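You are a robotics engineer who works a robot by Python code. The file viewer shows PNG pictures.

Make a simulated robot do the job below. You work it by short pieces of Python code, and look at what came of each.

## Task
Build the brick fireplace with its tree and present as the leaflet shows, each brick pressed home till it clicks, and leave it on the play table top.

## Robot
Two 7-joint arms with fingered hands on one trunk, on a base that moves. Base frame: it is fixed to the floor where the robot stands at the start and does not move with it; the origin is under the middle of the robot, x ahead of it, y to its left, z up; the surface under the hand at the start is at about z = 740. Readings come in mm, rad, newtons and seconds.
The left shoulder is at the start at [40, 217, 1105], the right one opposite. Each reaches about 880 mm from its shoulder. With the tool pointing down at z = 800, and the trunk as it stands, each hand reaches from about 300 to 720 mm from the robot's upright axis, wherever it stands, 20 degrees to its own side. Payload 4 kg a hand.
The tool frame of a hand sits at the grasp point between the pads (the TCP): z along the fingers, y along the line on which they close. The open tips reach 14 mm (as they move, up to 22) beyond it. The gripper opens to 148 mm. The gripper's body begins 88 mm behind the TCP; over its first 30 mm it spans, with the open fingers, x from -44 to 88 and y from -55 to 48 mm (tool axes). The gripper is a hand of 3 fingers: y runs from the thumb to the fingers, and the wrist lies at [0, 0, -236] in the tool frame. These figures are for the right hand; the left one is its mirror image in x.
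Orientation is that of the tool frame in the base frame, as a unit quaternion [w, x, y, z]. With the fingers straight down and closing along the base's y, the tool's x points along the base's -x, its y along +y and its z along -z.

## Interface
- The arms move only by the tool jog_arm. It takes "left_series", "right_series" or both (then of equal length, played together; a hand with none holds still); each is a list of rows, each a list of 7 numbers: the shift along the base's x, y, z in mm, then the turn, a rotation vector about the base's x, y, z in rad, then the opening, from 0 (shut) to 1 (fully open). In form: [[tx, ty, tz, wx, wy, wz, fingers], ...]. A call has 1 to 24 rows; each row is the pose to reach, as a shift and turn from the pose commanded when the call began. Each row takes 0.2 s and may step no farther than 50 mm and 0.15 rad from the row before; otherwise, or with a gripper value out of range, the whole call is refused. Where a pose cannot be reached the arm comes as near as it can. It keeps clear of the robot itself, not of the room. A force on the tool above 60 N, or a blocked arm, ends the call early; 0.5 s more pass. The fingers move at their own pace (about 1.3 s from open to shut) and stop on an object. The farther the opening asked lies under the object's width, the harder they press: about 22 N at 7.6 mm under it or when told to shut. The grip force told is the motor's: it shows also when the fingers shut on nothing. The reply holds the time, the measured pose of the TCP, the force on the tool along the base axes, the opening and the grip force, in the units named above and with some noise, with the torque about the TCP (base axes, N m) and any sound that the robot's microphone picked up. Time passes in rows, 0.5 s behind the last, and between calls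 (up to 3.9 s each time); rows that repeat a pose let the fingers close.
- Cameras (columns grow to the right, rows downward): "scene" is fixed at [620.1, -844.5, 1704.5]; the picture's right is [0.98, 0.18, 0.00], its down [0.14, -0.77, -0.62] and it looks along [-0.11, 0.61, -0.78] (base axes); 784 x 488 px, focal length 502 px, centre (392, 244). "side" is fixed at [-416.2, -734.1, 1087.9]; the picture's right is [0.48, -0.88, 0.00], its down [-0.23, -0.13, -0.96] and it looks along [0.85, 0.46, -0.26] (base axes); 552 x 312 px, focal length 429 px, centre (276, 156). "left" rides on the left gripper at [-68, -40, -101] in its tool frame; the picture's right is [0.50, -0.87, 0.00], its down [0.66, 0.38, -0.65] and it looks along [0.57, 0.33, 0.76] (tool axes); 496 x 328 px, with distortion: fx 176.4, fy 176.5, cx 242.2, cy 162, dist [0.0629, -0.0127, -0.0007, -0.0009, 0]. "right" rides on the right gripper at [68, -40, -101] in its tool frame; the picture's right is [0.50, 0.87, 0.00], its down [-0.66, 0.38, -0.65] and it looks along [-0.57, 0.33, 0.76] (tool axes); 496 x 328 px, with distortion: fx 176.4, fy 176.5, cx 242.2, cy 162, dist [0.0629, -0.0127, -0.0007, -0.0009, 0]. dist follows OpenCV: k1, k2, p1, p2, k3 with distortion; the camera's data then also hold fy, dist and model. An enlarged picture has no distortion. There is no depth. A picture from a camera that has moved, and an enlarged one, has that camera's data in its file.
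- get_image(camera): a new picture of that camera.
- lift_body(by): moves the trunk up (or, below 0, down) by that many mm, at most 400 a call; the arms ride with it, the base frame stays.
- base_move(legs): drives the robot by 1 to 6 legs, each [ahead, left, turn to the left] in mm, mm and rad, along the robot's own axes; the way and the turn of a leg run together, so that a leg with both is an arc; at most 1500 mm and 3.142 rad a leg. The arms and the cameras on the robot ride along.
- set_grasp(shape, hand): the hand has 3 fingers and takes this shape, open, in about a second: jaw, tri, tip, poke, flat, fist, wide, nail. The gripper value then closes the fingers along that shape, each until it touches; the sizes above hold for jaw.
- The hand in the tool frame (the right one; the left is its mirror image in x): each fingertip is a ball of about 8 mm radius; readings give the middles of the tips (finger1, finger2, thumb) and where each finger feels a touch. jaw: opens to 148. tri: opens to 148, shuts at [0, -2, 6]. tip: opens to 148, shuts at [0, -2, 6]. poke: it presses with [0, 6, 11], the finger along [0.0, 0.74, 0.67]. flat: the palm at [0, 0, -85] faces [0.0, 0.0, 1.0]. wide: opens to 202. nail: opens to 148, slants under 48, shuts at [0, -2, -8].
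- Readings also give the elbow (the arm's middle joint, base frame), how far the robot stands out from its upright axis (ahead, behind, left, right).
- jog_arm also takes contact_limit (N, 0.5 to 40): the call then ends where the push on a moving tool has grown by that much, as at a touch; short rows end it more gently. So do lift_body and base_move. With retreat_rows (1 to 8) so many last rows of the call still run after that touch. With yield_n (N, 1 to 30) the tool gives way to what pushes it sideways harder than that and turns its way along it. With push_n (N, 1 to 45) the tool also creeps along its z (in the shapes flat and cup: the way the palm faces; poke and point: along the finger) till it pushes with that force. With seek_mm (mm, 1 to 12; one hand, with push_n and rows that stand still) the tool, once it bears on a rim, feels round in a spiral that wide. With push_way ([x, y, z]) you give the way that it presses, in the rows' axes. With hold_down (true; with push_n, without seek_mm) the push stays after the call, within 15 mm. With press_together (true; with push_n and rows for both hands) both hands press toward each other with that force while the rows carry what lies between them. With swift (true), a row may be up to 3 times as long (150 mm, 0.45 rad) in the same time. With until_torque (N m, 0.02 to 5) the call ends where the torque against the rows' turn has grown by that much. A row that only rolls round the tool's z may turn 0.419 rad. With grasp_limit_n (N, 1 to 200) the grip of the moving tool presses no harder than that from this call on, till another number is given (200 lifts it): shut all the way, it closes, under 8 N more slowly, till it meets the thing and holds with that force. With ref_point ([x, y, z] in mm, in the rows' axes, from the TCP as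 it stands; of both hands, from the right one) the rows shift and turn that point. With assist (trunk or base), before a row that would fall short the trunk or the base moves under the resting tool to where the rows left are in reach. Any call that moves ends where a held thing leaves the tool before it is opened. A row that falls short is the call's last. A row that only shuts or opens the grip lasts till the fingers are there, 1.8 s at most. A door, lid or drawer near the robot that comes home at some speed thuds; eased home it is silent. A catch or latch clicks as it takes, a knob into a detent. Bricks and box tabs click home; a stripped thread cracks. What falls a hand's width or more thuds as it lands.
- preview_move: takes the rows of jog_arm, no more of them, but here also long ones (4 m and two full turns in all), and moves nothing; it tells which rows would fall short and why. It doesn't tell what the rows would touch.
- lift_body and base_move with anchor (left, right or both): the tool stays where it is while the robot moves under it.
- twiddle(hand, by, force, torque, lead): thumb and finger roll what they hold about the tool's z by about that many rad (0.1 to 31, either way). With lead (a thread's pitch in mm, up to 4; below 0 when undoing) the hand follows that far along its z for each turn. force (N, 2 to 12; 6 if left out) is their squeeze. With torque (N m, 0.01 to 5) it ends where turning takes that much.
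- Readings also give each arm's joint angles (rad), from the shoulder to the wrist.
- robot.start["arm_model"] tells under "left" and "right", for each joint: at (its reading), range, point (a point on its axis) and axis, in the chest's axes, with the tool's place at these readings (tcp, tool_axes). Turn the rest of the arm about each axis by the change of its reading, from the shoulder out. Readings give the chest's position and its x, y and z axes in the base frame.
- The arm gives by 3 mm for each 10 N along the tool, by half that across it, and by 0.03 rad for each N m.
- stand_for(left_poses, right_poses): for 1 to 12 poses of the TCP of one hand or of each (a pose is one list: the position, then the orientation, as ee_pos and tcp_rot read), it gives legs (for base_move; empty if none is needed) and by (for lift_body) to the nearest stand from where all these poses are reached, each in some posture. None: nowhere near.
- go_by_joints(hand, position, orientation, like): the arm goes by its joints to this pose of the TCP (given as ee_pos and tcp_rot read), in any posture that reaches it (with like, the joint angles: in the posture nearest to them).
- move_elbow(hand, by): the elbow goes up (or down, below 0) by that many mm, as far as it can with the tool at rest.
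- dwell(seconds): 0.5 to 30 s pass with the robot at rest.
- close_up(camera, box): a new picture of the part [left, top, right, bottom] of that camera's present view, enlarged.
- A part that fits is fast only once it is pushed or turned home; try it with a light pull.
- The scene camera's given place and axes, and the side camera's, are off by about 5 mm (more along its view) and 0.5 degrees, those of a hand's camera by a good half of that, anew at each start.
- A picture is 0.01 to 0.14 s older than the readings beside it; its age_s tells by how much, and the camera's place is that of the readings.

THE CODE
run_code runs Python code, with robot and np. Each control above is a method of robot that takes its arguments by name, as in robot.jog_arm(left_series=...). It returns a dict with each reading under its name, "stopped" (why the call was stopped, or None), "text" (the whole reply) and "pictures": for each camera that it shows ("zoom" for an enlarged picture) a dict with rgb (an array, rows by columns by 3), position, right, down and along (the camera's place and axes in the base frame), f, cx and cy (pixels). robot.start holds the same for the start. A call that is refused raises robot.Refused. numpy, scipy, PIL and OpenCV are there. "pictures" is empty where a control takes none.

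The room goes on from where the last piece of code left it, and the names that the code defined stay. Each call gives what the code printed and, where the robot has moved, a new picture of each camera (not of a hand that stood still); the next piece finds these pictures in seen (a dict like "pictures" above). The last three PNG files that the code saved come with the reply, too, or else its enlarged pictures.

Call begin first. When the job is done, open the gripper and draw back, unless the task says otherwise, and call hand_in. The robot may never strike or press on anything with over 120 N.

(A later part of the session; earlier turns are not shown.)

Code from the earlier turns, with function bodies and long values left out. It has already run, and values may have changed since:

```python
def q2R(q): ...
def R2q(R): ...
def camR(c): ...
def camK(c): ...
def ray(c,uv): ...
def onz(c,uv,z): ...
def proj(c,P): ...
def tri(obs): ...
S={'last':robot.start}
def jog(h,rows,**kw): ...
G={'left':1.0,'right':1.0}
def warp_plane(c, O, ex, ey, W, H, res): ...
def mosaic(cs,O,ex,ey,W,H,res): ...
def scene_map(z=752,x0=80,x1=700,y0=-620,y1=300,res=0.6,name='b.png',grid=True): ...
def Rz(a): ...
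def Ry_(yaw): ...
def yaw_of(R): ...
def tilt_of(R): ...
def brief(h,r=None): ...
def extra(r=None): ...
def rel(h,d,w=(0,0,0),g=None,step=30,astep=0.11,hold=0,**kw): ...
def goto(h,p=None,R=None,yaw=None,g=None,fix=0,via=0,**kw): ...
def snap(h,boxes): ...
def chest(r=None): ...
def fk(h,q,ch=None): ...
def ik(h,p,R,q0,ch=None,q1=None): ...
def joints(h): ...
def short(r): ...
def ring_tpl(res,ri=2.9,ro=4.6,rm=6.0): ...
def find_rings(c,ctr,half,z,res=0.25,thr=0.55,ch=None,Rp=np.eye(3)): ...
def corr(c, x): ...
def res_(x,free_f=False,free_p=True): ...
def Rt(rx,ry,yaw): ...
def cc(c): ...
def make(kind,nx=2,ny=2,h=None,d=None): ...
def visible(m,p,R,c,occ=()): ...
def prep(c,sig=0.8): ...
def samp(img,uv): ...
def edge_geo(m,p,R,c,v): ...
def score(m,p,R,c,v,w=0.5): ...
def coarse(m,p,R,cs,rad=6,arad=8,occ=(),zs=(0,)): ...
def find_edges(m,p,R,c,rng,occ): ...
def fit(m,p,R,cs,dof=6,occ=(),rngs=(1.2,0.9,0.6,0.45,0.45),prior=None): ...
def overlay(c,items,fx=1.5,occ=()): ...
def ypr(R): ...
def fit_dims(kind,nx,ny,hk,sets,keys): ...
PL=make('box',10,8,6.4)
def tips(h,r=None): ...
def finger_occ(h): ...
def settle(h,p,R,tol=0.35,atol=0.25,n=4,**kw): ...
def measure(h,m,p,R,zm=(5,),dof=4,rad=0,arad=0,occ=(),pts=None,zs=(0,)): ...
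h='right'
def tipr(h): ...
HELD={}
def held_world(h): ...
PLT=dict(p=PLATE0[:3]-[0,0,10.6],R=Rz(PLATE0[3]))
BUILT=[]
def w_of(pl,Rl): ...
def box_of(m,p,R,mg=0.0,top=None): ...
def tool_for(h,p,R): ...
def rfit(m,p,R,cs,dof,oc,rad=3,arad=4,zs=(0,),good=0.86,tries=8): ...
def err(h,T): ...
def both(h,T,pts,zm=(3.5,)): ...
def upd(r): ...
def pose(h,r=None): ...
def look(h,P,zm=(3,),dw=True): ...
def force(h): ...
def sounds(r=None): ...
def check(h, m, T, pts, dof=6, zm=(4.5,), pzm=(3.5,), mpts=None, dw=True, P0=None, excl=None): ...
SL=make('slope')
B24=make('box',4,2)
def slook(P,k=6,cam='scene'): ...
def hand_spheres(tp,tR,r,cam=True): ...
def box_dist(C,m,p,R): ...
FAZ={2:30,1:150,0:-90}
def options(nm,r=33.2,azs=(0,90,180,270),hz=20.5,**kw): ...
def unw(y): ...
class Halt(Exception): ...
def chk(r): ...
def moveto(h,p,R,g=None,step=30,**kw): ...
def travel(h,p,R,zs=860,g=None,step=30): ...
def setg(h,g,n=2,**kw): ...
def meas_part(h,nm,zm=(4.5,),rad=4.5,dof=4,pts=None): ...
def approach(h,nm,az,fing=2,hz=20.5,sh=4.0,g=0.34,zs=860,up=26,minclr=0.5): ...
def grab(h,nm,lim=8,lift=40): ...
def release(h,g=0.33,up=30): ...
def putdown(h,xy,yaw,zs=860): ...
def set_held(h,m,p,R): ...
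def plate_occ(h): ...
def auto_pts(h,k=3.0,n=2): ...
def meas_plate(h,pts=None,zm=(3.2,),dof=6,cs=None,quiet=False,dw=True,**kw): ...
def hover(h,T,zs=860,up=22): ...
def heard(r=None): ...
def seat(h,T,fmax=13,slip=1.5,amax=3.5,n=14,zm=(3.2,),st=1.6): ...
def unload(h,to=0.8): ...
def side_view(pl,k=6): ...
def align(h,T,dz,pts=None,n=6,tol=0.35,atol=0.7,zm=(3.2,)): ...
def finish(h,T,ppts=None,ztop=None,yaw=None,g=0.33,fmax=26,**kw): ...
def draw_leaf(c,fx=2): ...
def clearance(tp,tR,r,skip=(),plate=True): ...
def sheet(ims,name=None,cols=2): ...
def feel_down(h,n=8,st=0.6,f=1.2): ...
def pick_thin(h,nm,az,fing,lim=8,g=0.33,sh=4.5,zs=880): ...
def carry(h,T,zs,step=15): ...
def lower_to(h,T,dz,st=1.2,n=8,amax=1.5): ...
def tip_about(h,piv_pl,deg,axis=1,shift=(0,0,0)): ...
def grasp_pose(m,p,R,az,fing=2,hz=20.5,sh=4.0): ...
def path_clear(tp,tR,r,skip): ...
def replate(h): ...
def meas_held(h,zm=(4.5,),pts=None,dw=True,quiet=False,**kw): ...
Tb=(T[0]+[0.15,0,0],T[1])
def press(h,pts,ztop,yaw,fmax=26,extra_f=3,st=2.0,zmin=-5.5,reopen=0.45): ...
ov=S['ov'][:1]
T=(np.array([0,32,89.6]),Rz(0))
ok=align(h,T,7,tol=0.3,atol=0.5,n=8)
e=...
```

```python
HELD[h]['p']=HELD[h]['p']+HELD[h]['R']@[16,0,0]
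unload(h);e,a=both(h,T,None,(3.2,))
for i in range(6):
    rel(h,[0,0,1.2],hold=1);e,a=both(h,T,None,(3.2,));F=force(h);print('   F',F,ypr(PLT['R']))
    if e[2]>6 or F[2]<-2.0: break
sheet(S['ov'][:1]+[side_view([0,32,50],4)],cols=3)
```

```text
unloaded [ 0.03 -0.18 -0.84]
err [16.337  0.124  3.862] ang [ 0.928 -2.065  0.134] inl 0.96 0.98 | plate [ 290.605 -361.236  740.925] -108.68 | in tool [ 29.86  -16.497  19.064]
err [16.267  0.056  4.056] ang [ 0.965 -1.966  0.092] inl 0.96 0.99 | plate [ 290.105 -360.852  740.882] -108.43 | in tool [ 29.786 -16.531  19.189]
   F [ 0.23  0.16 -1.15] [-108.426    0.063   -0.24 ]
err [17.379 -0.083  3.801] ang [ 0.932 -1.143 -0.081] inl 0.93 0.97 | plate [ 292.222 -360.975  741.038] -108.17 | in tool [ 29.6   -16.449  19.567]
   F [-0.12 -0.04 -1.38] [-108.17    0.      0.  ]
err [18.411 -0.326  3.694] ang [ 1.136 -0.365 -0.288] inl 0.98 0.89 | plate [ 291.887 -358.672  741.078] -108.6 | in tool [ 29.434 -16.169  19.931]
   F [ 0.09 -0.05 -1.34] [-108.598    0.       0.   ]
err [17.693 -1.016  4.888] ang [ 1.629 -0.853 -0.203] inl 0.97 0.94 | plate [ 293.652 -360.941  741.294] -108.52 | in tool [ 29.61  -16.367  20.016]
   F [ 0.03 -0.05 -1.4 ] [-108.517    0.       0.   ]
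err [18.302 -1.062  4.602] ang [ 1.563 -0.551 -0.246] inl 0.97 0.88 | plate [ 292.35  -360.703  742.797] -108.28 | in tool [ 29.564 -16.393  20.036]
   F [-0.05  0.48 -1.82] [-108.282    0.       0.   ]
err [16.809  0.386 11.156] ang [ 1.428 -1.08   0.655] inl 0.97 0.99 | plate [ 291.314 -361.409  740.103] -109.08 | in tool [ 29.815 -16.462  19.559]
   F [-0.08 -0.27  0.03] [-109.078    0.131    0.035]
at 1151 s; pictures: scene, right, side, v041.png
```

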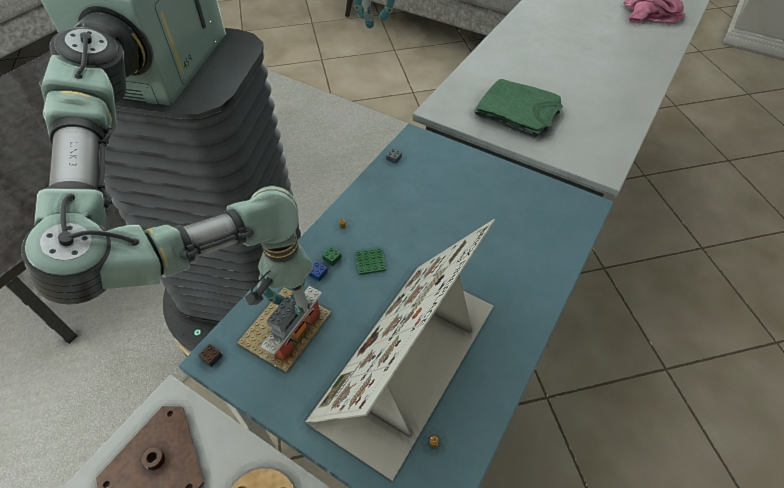

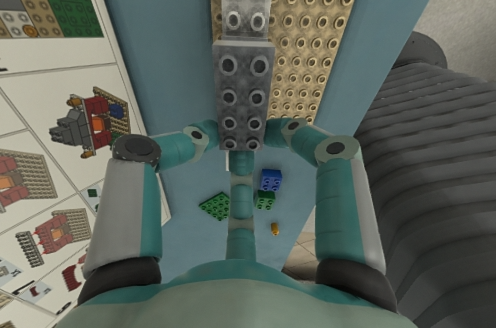

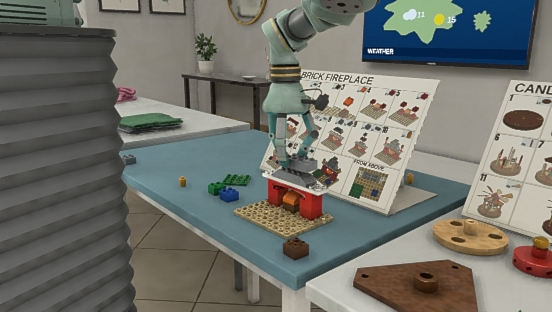

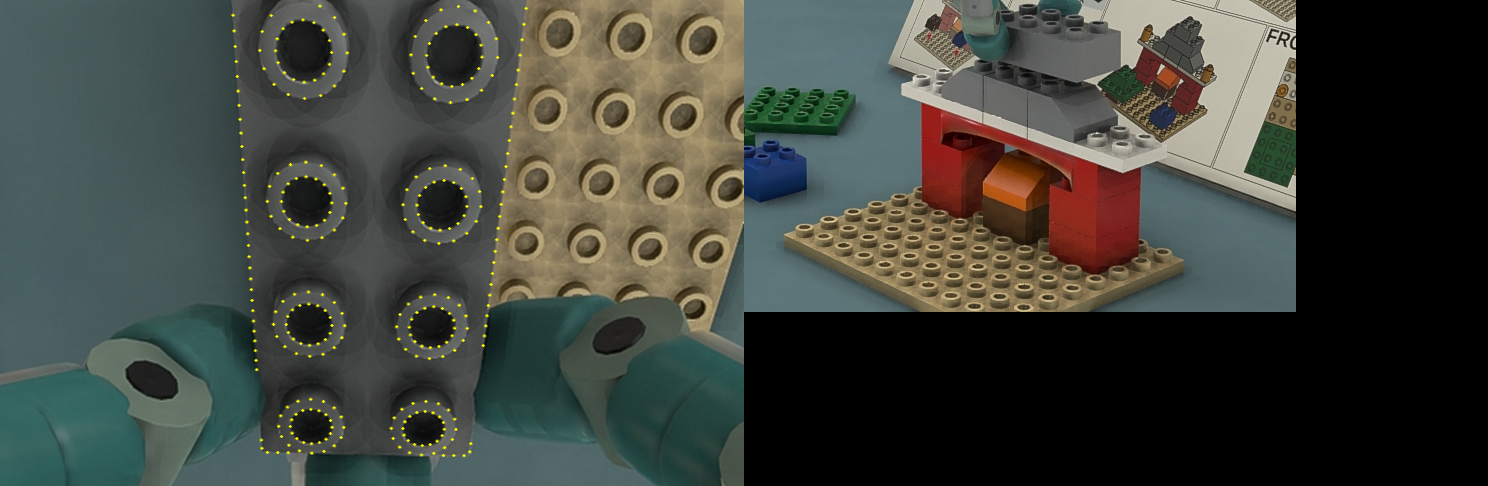

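```python
_rfit=rfit
def rfit(m,p,R,cs,dof,oc,**kw):
    best=_rfit(m,p,R,cs,dof,oc,**kw)
    if best[2]['inl']<0.86 and m is not PL and m['kind']!='round':
        p0,R0=best[:2]
        for d in ([16,0,0],[-16,0,0],[0,16,0],[0,-16,0]):
            try: b=fit(m,p0+R0@d,R0,cs,dof,oc,(1.0,0.7,0.45))
            except Exception: continue
            if b[2]['inl']>best[2]['inl']+0.05 and b[2]['n']>0.6*best[2]['n']: best=b;print('  (stud shift',d,')')
    return best
ok=align(h,T,10,tol=1,atol=1,n=2);ok=align(h,T,7,tol=0.3,atol=0.5,n=8);print(ok)
if ok:
    cl,e,a=seat(h,T,fmax=4.0,amax=1.5,slip=1.2,st=1.2)
sheet(S['ov'][:1]+[side_view([0,32,90])],cols=3)
```

```text
err [16.786  0.432 10.944] ang [ 1.473 -1.142  0.651] inl 0.98 0.99 | plate [ 291.332 -361.441  740.199] -109.08 | in tool [ 29.832 -16.499  19.563]
err [-0.584 -0.494  9.984] ang [ 0.071  0.137 -0.319] inl 0.97 0.99 | plate [ 290.607 -360.639  738.077] -109.13 | in tool [ 29.766 -16.387  19.667]
err [-0.379 -0.556  9.873] ang [-0.097  0.276 -0.325] inl 0.97 0.98 | plate [ 290.658 -360.7    738.143] -109.12 | in tool [ 29.758 -16.345  19.678]
err [ 0.38  -0.542  7.289] ang [-1.039  0.479 -0.408] inl 0.97 0.98 | plate [ 291.534 -361.662  738.69 ] -109.19 | in tool [ 29.797 -16.567  19.836]
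err [0.037 0.613 6.264] ang [-0.245 -0.101  0.03 ] inl 0.97 0.97 | plate [ 291.855 -362.653  740.198] -109.15 | in tool [ 29.806 -16.661  19.802]
err [0.039 0.6   6.262] ang [-0.267 -0.073  0.049] inl 0.97 0.97 | plate [ 291.842 -362.667  740.206] -109.15 | in tool [ 29.812 -16.652  19.799]
err [0.577 0.454 7.028] ang [-0.239 -0.167  0.063] inl 0.97 0.98 | plate [ 291.24  -361.138  740.38 ] -109.18 | in tool [ 29.826 -16.651  19.787]
err [ 0.384 -0.116  7.628] ang [-0.249 -0.215  0.077] inl 0.96 0.98 | plate [ 291.797 -361.806  738.594] -109.2 | in tool [ 29.852 -16.677  19.748]
err [-0.268  0.012  7.225] ang [-0.1   -0.225  0.27 ] inl 0.97 0.98 | plate [ 291.811 -361.534  740.575] -109.16 | in tool [ 29.862 -16.619  19.743]
True
 e [ 0.2  -0.26  4.57] a [-0.3  0.1  0.3] F [-0.3 -0.3 -0.2] slip [-0.1  0.2  0.2] 0.96 0.98  
 e [ 0.22 -0.02  4.2 ] a [-0.2 -0.9  0. ] F [-0.5  0.   1.1] slip [ 0.1  0.  -0.3] 0.93 0.98  
 e [ 0.25 -0.04  4.18] a [-0.1 -1.   0.1] F [0.  0.5 3. ] slip [ 0.1  0.1 -0.5] 0.94 0.98  
 e [0.27 0.01 4.19] a [ 0.  -1.7  0.1] F [-0.2  0.2  5.1] slip [ 0.3 -0.  -1.1] 0.95 0.98
at 1163 s; pictures: scene, right, side, v042.png
```

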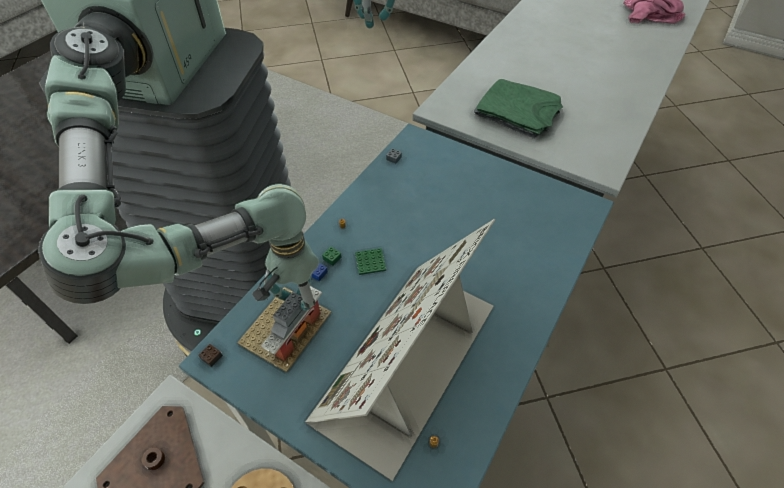

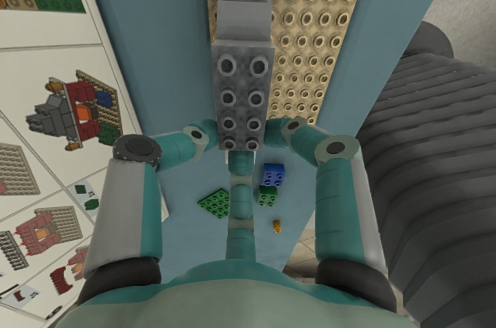

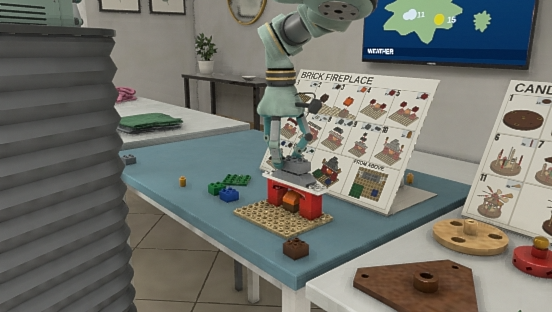

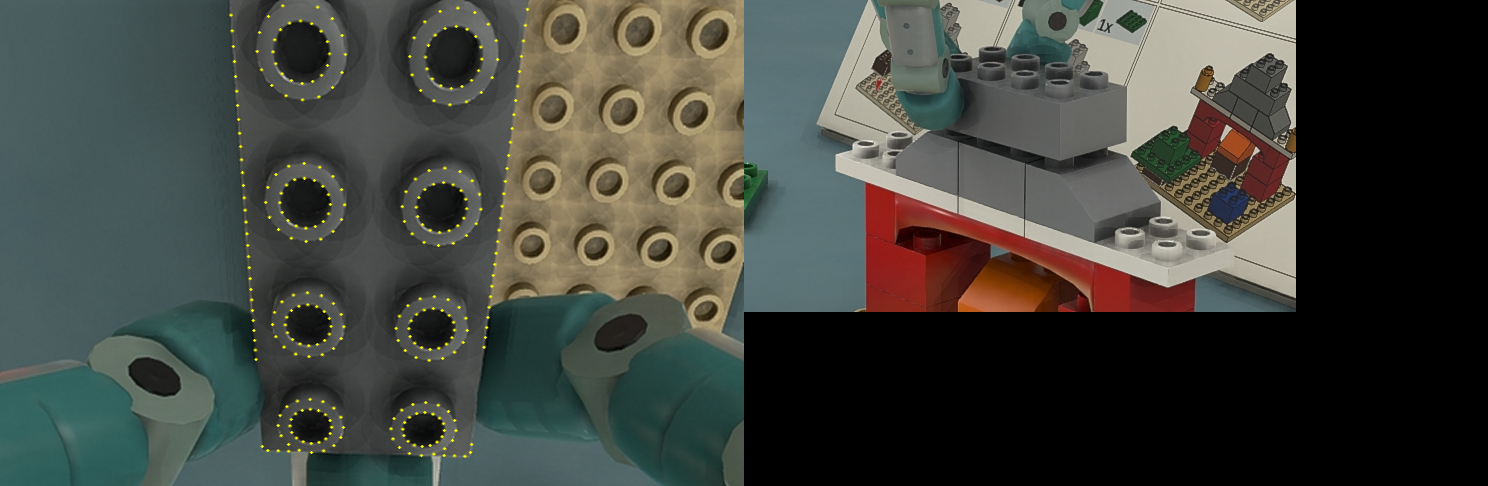

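```python
unload(h);release(h,0.31,32);e,a=check(h,B24,T,None);ov=S['ov'][:1]
if e[2]<4.6 and np.hypot(e[0],e[1])<0.8:
    n=press(h,[(0,32)],89.6+23.4,41,fmax=38,extra_f=6);e,a=check(h,B24,T,None)
sheet(ov+S['ov'][:1]+[side_view([0,32,90])],cols=3)
```

```text
unloaded [ 0.02  0.18 -1.5 ]
released 45.0 [-0.06 -0.05 -0.18] None
placed err [0.31  0.209 3.469] ang [ 0.387 -0.954  0.01 ] inl 0.97 0.99 | plate [ 291.531 -360.478  738.987] -109.03
press (0, 32) 1.0 4.3 7.4 12.4 15.1 17.5 18.9 21.9 24.7 click 28.8 33.3 lat [-2.1 -1.4] z -1.6 w 0.0
placed err [ 0.031  0.37  -0.462] ang [0.216 0.469 0.016] inl 0.89 0.97 | plate [ 290.708 -361.307  739.45 ] -109.12
at 1193 s; pictures: scene, right, side, v043.png
```

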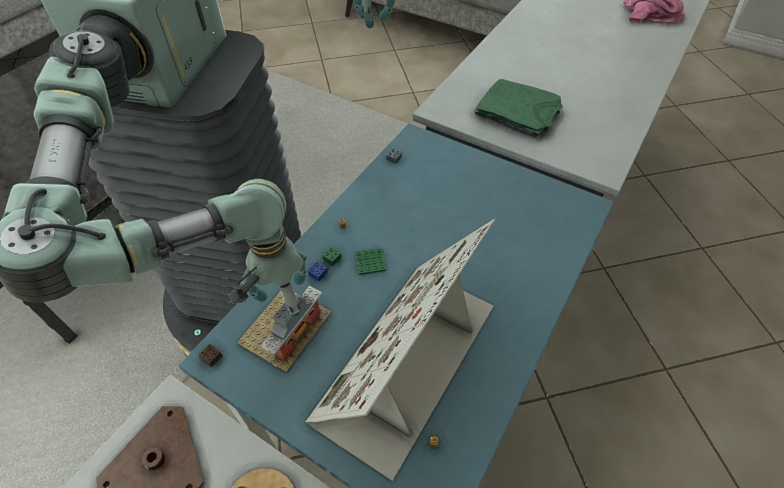

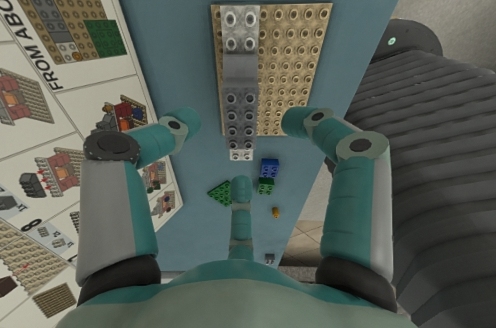

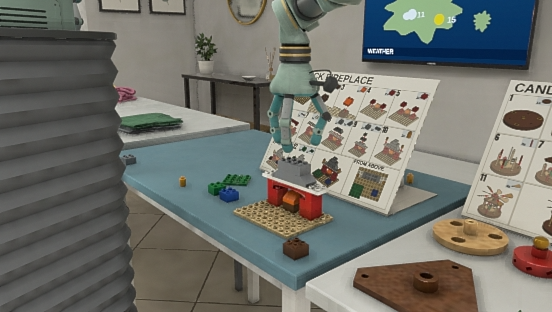

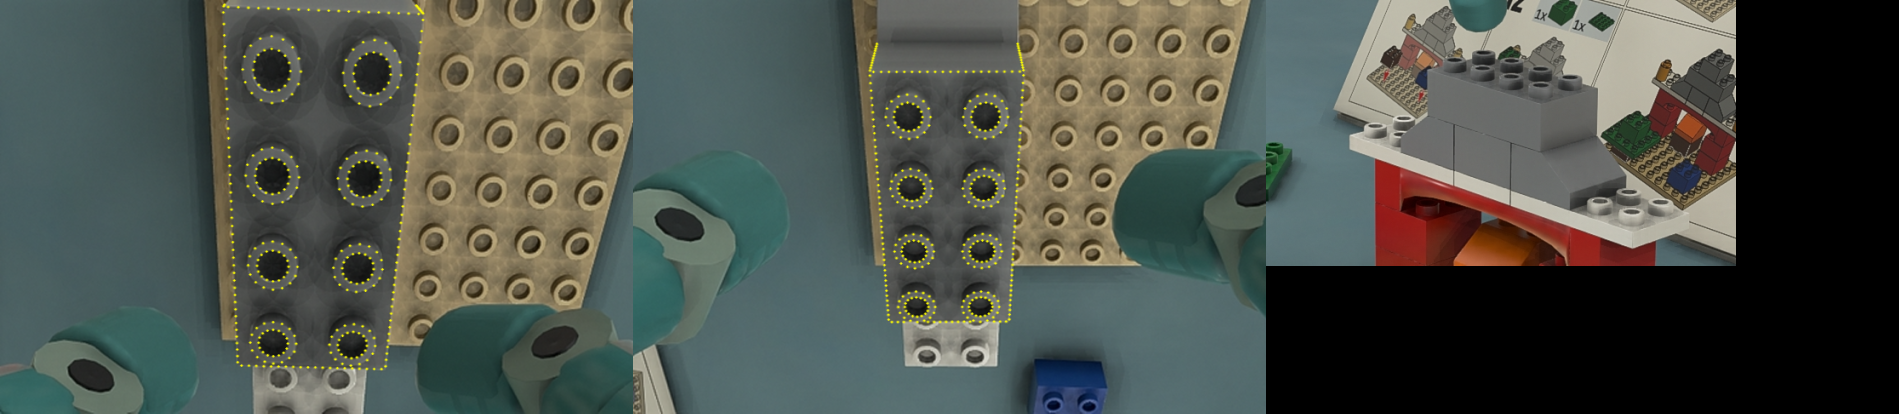

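```python
BUILT.append((B24,T[0],T[1],'grey24'))
travel(h,[400,-50,920],Ry_(40),920,g=0.34)
r=upd(robot.base_move(legs=[[30,110,0]]));print(r['robot x, y, heading'],r['stopped']);brief(h);extra()
approach(h,'grey_a',180,fing=2,sh=4.5,g=0.34,zs=880);joints(h);grab(h,'grey_a',lim=10);ov=S['ov'][:1]
travel(h,[430,50,920],pose(h)[1],920,step=25)
r=upd(robot.base_move(legs=[[-30,-110,0]]));print(r['robot x, y, heading'],r['stopped']);brief(h);extra()
meas_held(h);sheet(ov+S['ov'])
```

```text
[-43.3, 127.2, 0.004] None
right p=[428.5  61.  919.9] yaw=39.88 tilt=0.41 F=[-0.2, -0.7, -0.5] T=[0.02, -0.04, 0.02] w=51.2 gf=0.1 stop=None
grey_a [421.052 207.234 739.996] [-110.136    0.       0.   ] moved [-0.691 -2.408  0.196] {'inl': 0.98, 'mad': 0.043, 'n': 247}
clearance [(190.8, 'candle_a'), (255.5, 'green44')] yaw 40
grey_a [420.692 206.88  739.436] [-110.062    0.       0.   ] moved [-0.36  -0.354 -0.56 ] {'inl': 0.97, 'mad': 0.061, 'n': 241}
grey_a [420.461 206.906 740.429] [-110.089    0.       0.   ] moved [-0.231  0.027  0.993] {'inl': 0.98, 'mad': 0.054, 'n': 244}
at grasp, off by [ 0.095 -0.505 -0.435] F [ 0.57 -0.1   0.02]
  q [1.121, -0.03, -1.649, 1.292, -2.515, 1.67, 1.749] elbow [325.5, -51.0, 1065.4] chest [-19.1, 128.1, 1225.1]
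right p=[423.5 211.6 760.2] yaw=39.88 tilt=0.26 F=[0.9, -0.3, 0.7] T=[-0.02, 0.0, -0.01] w=27.2 gf=7.7 stop=None | right_touch: [[17.8, 8.2, 5.5], [0.7, -0.1, 4.8], [3.0, -19.1, 5.2]]
  tips r [24.974  4.357 24.702] az [ 31.908 148.134 -90.696] z [5.  4.  5.3]
held in tool [ 3.416 -3.655 22.61 ] moved [-0.637 -0.969  1.655] turned [7.575 6.978 4.016] world [421.698 206.529 738.958] [-114.086    0.819   10.236] {'inl': 0.52, 'mad': 0.151, 'n': 120}
held in tool [ 2.541 -3.386 22.952] moved [-0.875  0.269  0.342] turned [ 1.474 -0.726 -3.954] world [422.634 208.019 778.088] [-110.282   -1.522   10.937] {'inl': 0.53, 'mad': 0.126, 'n': 111}
grip 25.7 10.0
[-71.2, 14.8, -0.0] None
right p=[401.4 -60.9 919.8] yaw=39.88 tilt=0.34 F=[-0.4, 0.7, -0.1] T=[-0.07, -0.02, 0.0] w=26.6 gf=9.6 stop=None | right_touch: [[18.3, 8.8, 5.3], [1.5, 0.8, 4.5], [3.4, -19.1, 4.4]]
   > right_touch: [[18.3, 8.8, 5.3], [1.5, 0.8, 4.5], [3.4, -19.1, 4.4]]
  (stud shift [16, 0, 0] )
held in tool [ 15.208 -10.499  21.349] moved [12.666 -7.113 -1.603] turned [ 1.484 -0.886  1.958] world [394.918 -81.886 900.735] [-112.281   -2.785   11.597] {'inl': 0.59, 'mad': 0.145, 'n': 153}
at 1219 s; pictures: scene, right, side, v044.png
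```

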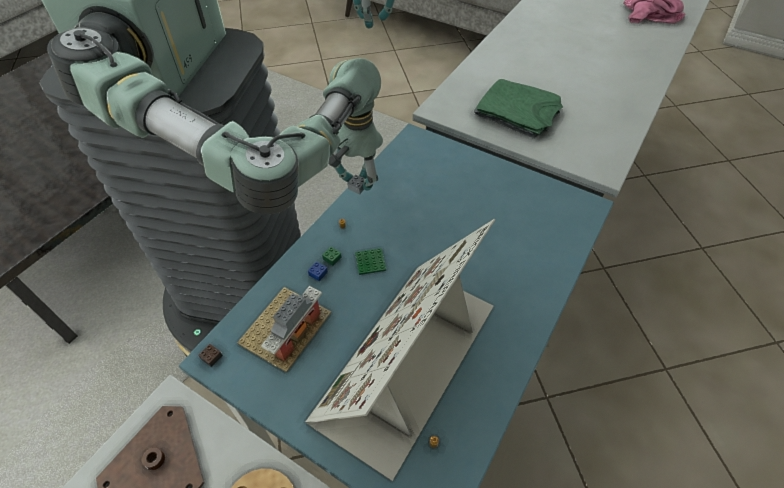

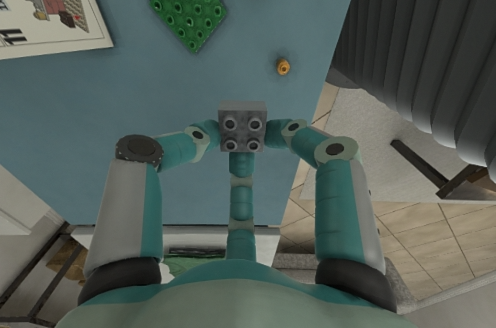

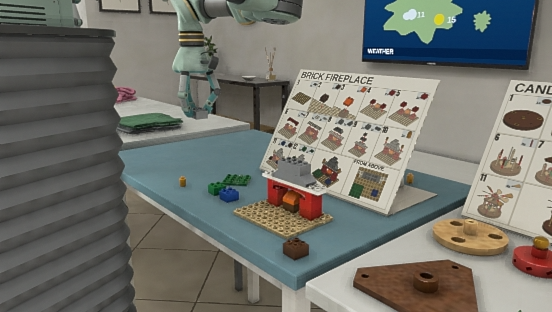

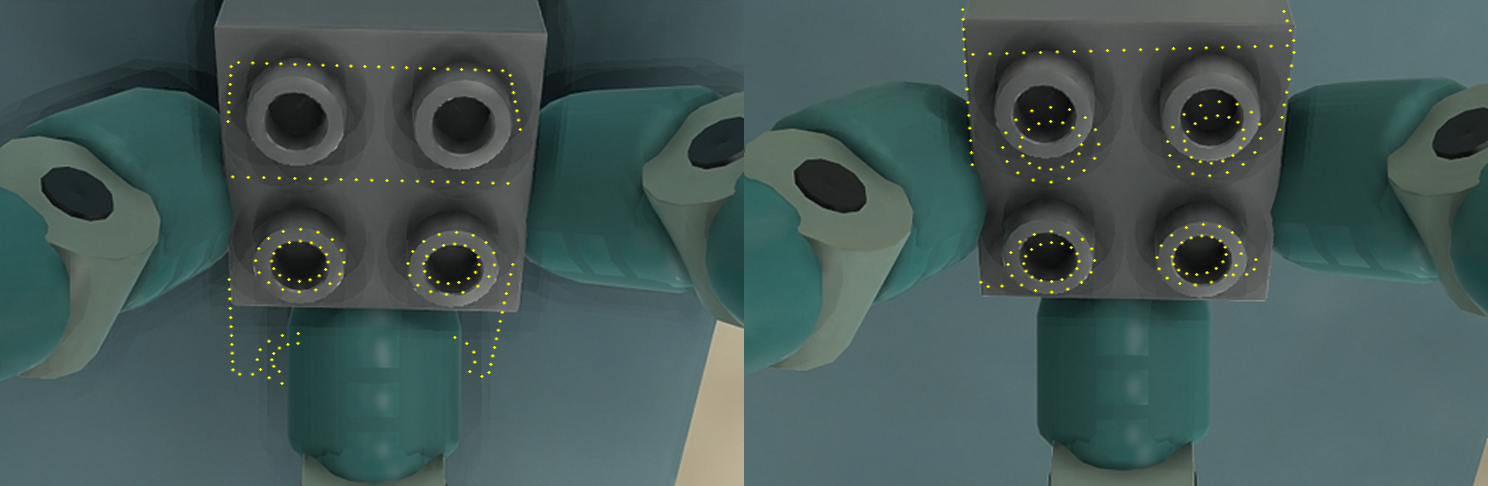

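```python
import inspect
h='right'
HELD[h]['p']=np.array([15.5,-9.5,19.5]); HELD[h]['R']=Ry_(180-FAZ[2]).T
print(HELD[h]['R'])
meas_held(h)
print(HELD[h]['p'],HELD[h]['R'],S['info'])
sheet(S['ov'],'a.png',2)
```

```text
[[ 0.866 -0.5    0.   ]
 [-0.5   -0.866  0.   ]
 [ 0.     0.    -1.   ]]
held in tool [13.797 -6.887 20.185] moved [-1.703  2.613  0.685] turned [-2.269 -3.495  1.149] world [393.776 -78.032 901.965] [-111.14    -1.266   -3.632] {'inl': 0.97, 'mad': 0.045, 'n': 222}
[13.797 -6.887 20.185] [[ 0.874 -0.483  0.061]
 [-0.481 -0.876 -0.039]
 [ 0.073  0.005 -0.997]] {'inl': 0.97, 'mad': 0.045, 'n': 222}
at 1219 s; pictures: scene, side, v045.png
```

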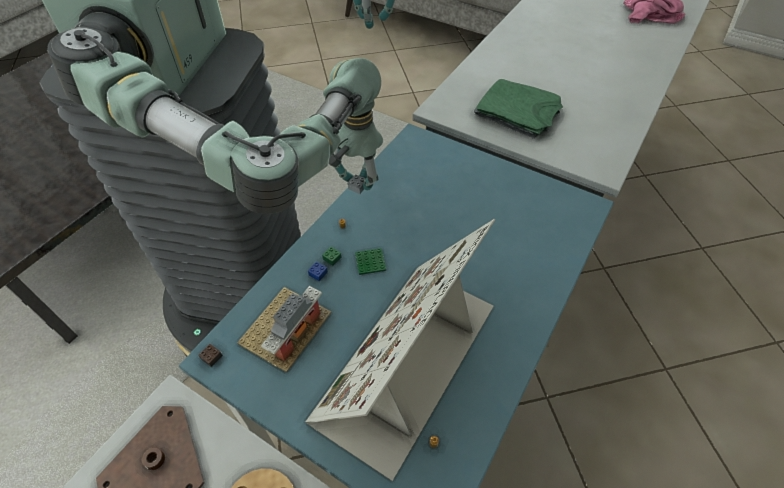

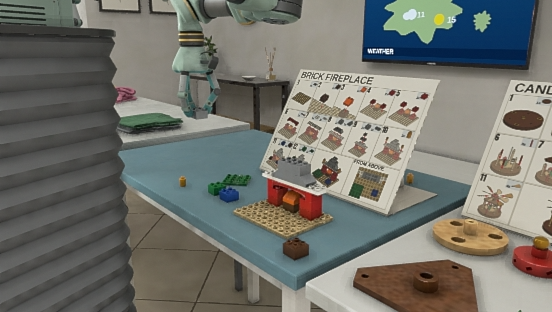

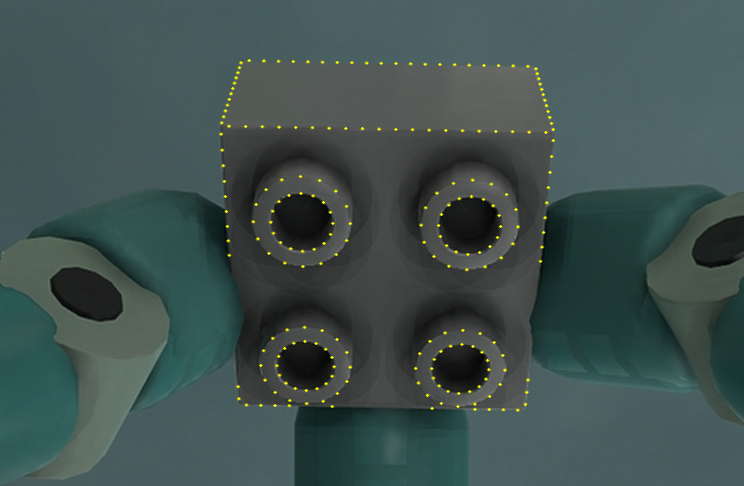

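```python
T=(np.array([0,32,108.8]),Rz(0))
p,R=w_of(*T);tp,tR=tool_for(h,p,R);print(tp,yaw_of(tR),tilt_of(tR),clearance(tp,tR,31))
brief(h)
moveto(h,np.r_[tp[:2],920],tR,step=15);joints(h)
meas_held(h);ov=S['ov']
replate(h)
sheet(ov+S['ov'],'a.png',2)
```

```text
[ 326.926 -355.391  867.249] 42.02742150060379 4.452589091934391 [(7.9, 'grey24'), (23.1, 'slope_b')]
right p=[400.7 -63.7 922.1] yaw=39.88 tilt=0.26 F=[-0.9, 0.4, 0.2] T=[0.02, -0.01, -0.03] w=26.6 gf=10.2 stop=None | right_touch: [[17.9, 8.5, 4.5], [0.1, -0.1, 5.4], [2.2, -18.4, 4.9]]
  q [1.412, 1.229, -1.614, 2.117, -2.325, 1.801, 1.182] elbow [117.8, -541.3, 1202.2] chest [-49.6, 14.1, 1227.3]
held in tool [13.768 -7.173 20.162] moved [-0.029 -0.286 -0.023] turned [-0.144 -0.28  -0.274] world [ 320.261 -372.197  900.492] [-108.882   -0.091   -0.239] {'inl': 0.97, 'mad': 0.043, 'n': 222}
replate [(0.88, 1, 0), (0.88, 0, 0), (0.83, -1, 0)] [ 291.575 -360.803  740.449] [-109.136   -0.072    0.064]
at 1225 s; pictures: scene, right, side, v046.png
```

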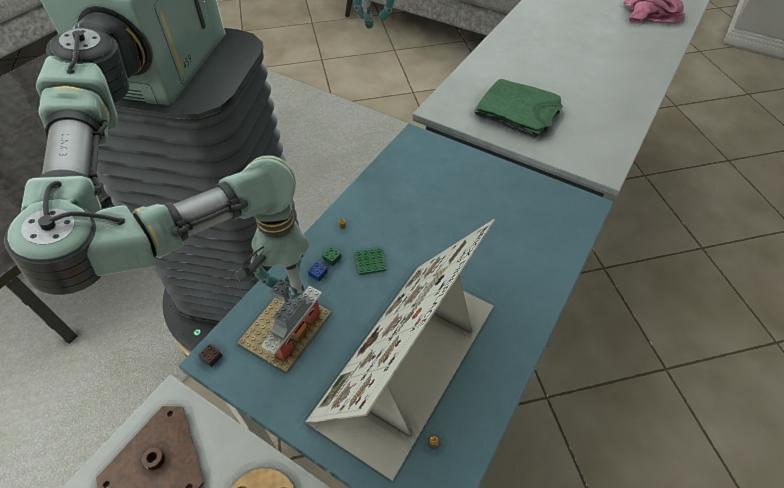

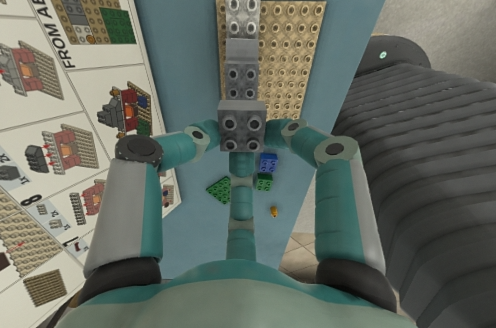

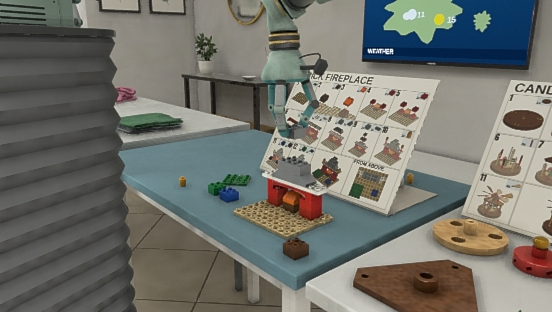

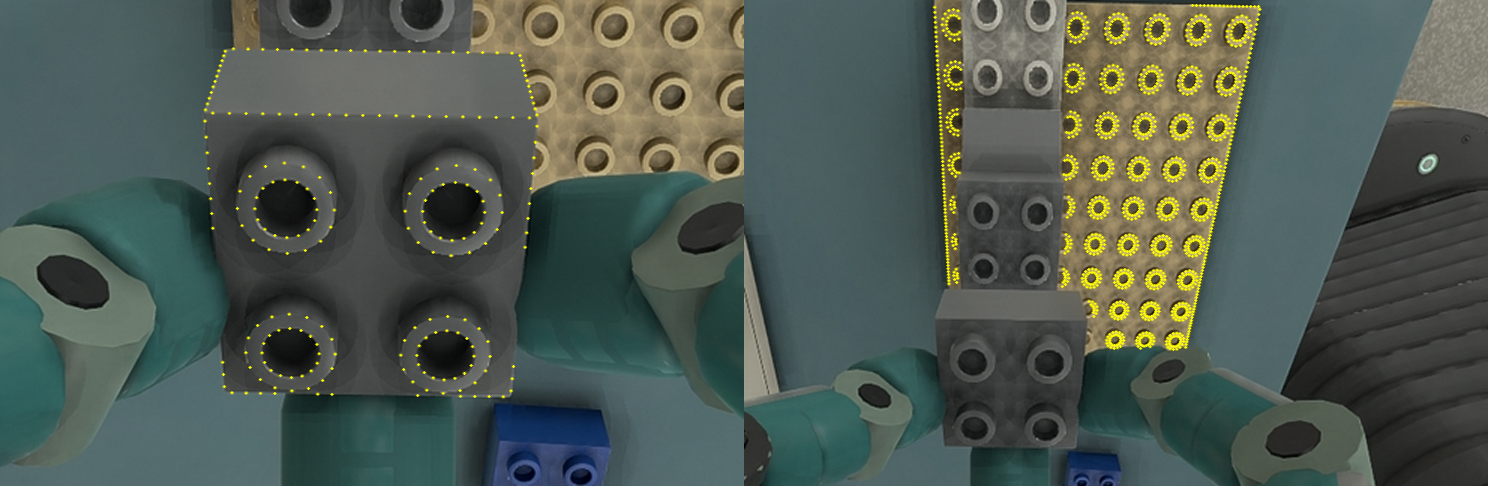

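```python
ok=align(h,T,12);print(ok)
ok=align(h,T,7,n=4);print(ok)
cs=look(h,[w_of([20,32,108],np.eye(3))[0]],(2.5,))
ovs=[overlay(cs[0],[(mm,*w_of(pl,Rl)) for mm,pl,Rl,nm in BUILT if nm in('grey24','slope_a')],1.5,finger_occ(h)+[box_of(HELD[h]['m'],*held_world(h))])]
sheet(S['ov'][:1]+ovs+[side_view(T[0])],'a.png',2)
```

```text
err [ 1.038 -0.795 51.205] ang [-0.059  0.268  0.246] inl 0.96 0.96 | plate [ 291.574 -360.882  740.45 ] -109.14 | in tool [13.778 -7.188 20.132]
err [-1.629  0.206 12.636] ang [0.243 0.288 0.163] inl 0.94 0.98 | plate [ 291.07  -361.211  740.159] -109.01 | in tool [13.737 -7.237 20.278]
err [-0.911 -0.05  12.136] ang [0.245 0.302 0.199] inl 0.96 0.98 | plate [ 291.132 -361.135  740.165] -109.0 | in tool [13.744 -7.224 20.284]
err [-0.313 -0.087 12.643] ang [0.261 0.264 0.177] inl 0.96 0.98 | plate [ 290.3   -361.095  739.815] -108.97 | in tool [13.716 -7.231 20.325]
True
err [-0.298 -0.094 12.632] ang [0.206 0.284 0.233] inl 0.96 0.98 | plate [ 290.305 -361.092  739.862] -108.98 | in tool [13.749 -7.225 20.279]
err [ 0.327 -0.199  6.915] ang [0.151 0.201 0.195] inl 0.97 0.95 | plate [ 291.702 -361.41   739.951] -109.0 | in tool [13.728 -7.228 20.342]
err [-0.337  0.133  7.467] ang [0.072 0.235 0.196] inl 0.96 0.98 | plate [ 291.653 -361.299  740.181] -109.0 | in tool [13.723 -7.187 20.385]
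err [-0.366  0.09   7.427] ang [0.099 0.201 0.175] inl 0.96 0.98 | plate [ 291.645 -361.257  740.234] -109.0 | in tool [13.731 -7.219 20.382]
err [ 0.295 -0.041  5.972] ang [0.117 0.196 0.198] inl 0.96 0.97 | plate [ 291.864 -361.164  740.126] -109.07 | in tool [13.737 -7.225 20.373]
True
at 1237 s; pictures: scene, right, side, v047.png
```

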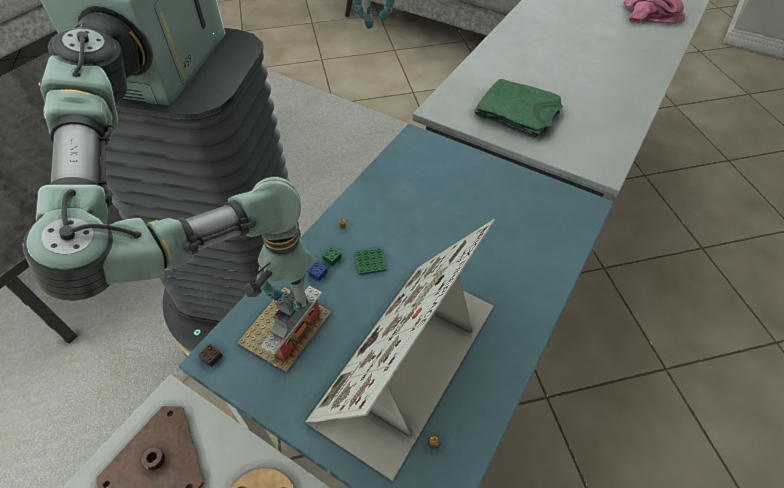

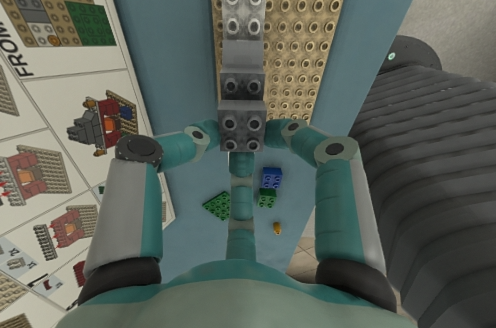

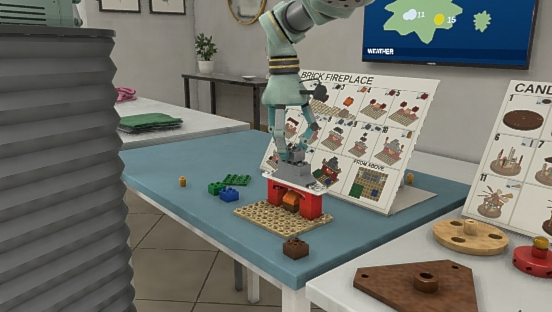

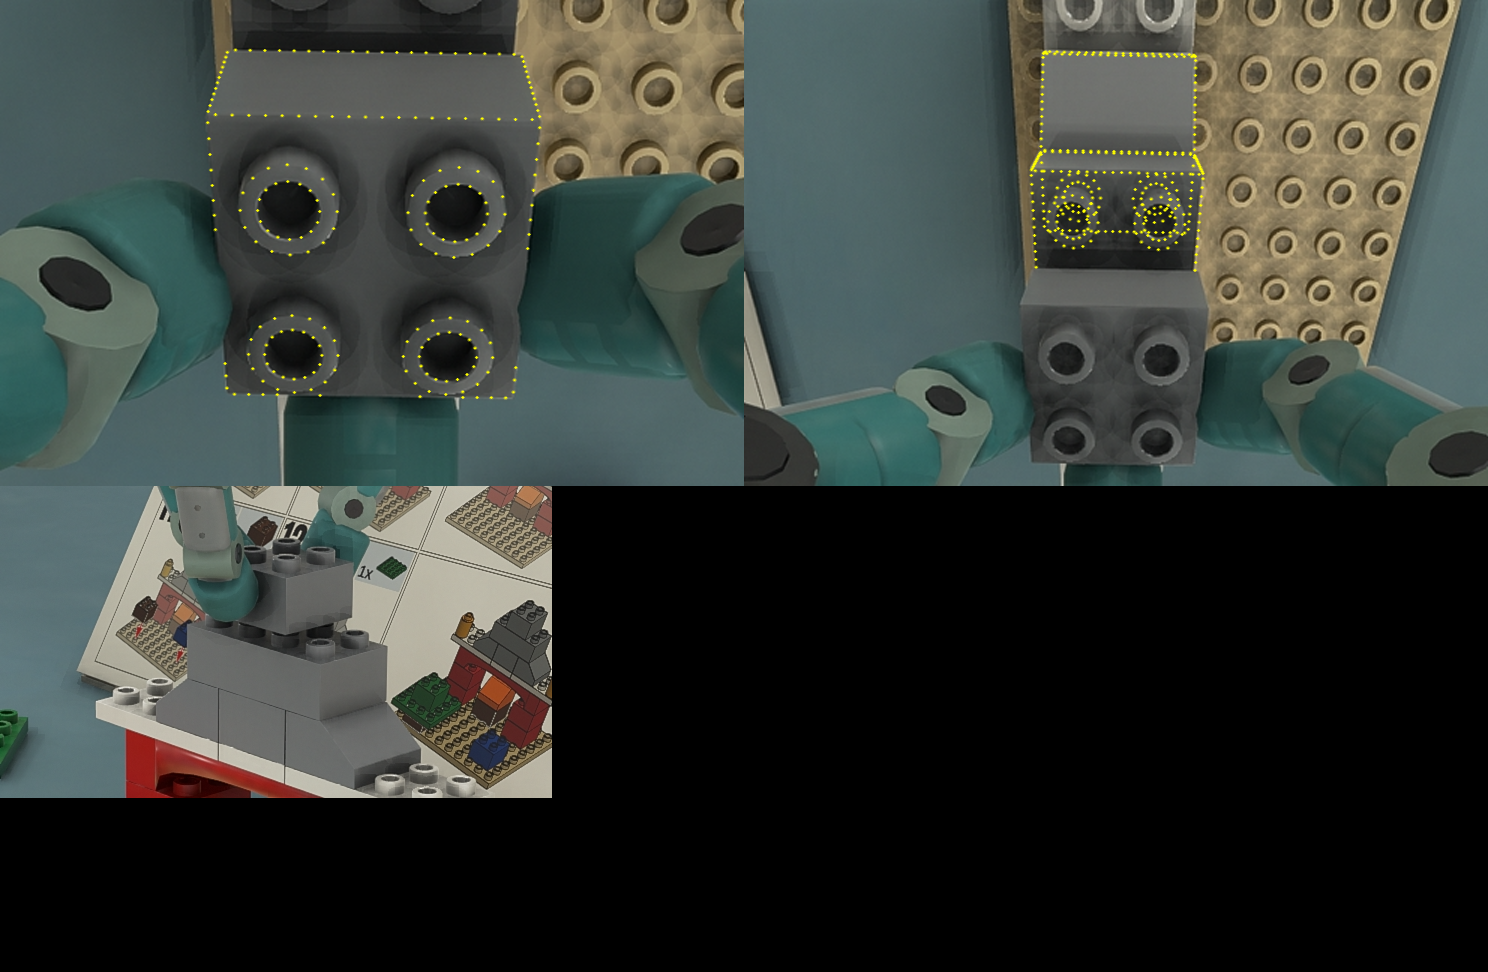

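```python
cl,e,a=seat(h,T,fmax=4,st=1.2,amax=3)
sheet(S['ov'][:1]+[side_view(T[0])],'a.png',2)
```

```text
e [-0.43  0.11  5.55] a [0.1 0.2 0.2] F [0.2 0.4 0.1] slip [-0.  0.  0.] 0.96 0.98  
 e [0.18 0.03 4.03] a [0.  0.2 0.2] F [0.4 0.3 0.2] slip [0. 0. 0.] 0.95 0.98  
 e [0.19 0.26 3.36] a [-0.1 -0.6 -0.1] F [-0.  -0.   1.4] slip [ 0.2 -0.1 -0.3] 0.96 0.97  
 e [0.19 0.22 3.25] a [ 0.5 -0.8 -0.2] F [-0.2  0.7  2.2] slip [ 0.  -0.2 -0.8] 0.98 0.97  
 e [0.2  0.27 3.09] a [ 0.4 -1.6 -0.3] F [-0.6  0.8  5. ] slip [ 0.3 -0.1 -1.2] 0.96 0.97
at 1242 s; pictures: scene, right, side, v048.png
```

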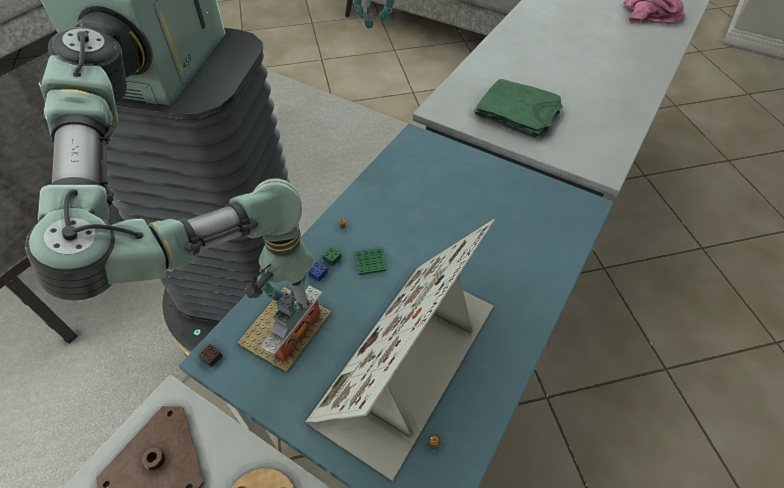

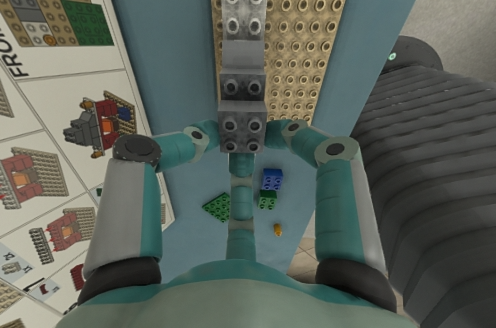

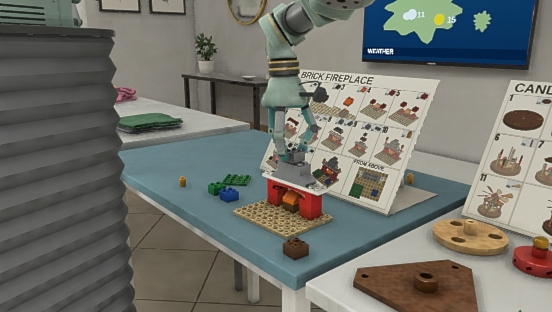

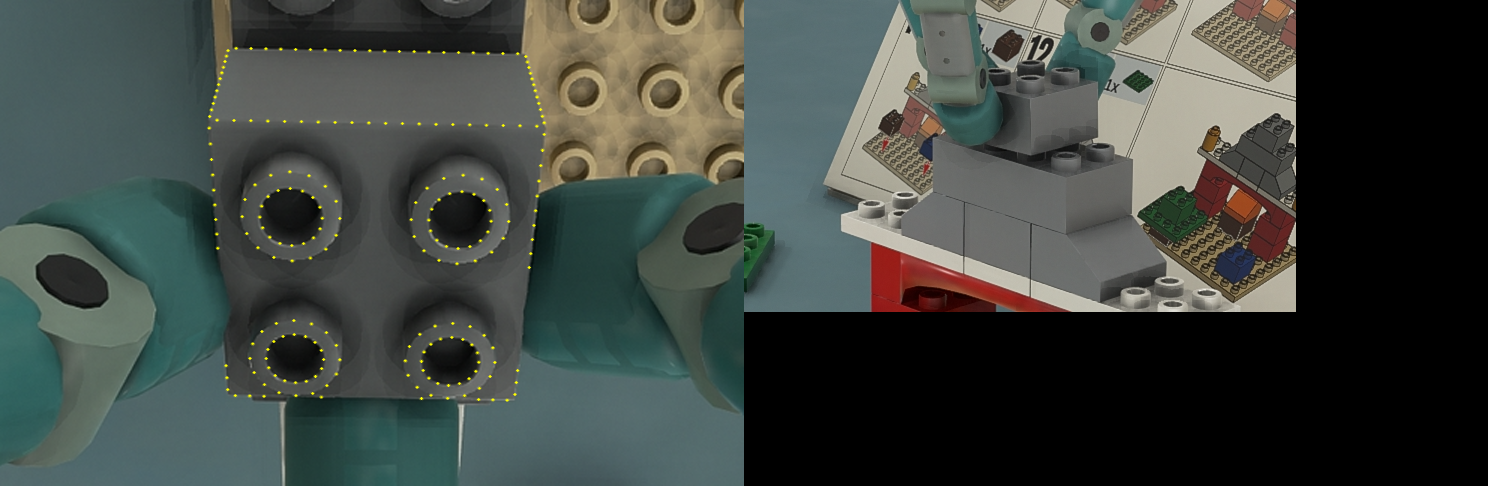

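```python
m=HELD[h]['m'];unload(h);yw=yaw_of(pose(h)[1]);release(h,0.32,32)
e,a=check(h,m,T,None);ov=S['ov'][:1]
assert e[2]<3.95 and np.hypot(e[0],e[1])<1.0
n=press(h,[(0,32)],108.8+23.4,yw,fmax=28)
e,a=check(h,m,T,None);print('clicks',n)
sheet(ov+S['ov'][:1]+[side_view(T[0])],'a.png',3)
```

```text
unloaded [-0.4   0.07 -0.63]
released 46.9 [ 0.07 -0.12 -0.08] None
placed err [0.291 0.397 3.061] ang [ 0.181 -1.434 -0.057] inl 0.96 0.96 | plate [ 291.701 -361.768  739.944] -109.18
press (0, 32) 0.2 2.3 5.1 8.6 10.4 13.0 16.3 click 19.8 lat [-4. -2.] z -1.0 w 0.4
placed err [ 0.007  0.313 -0.395] ang [ 0.175  0.703 -0.052] inl 0.93 0.98 | plate [ 291.279 -360.213  740.556] -109.23
clicks 1
at 1266 s; pictures: scene, right, side, v049.png
```

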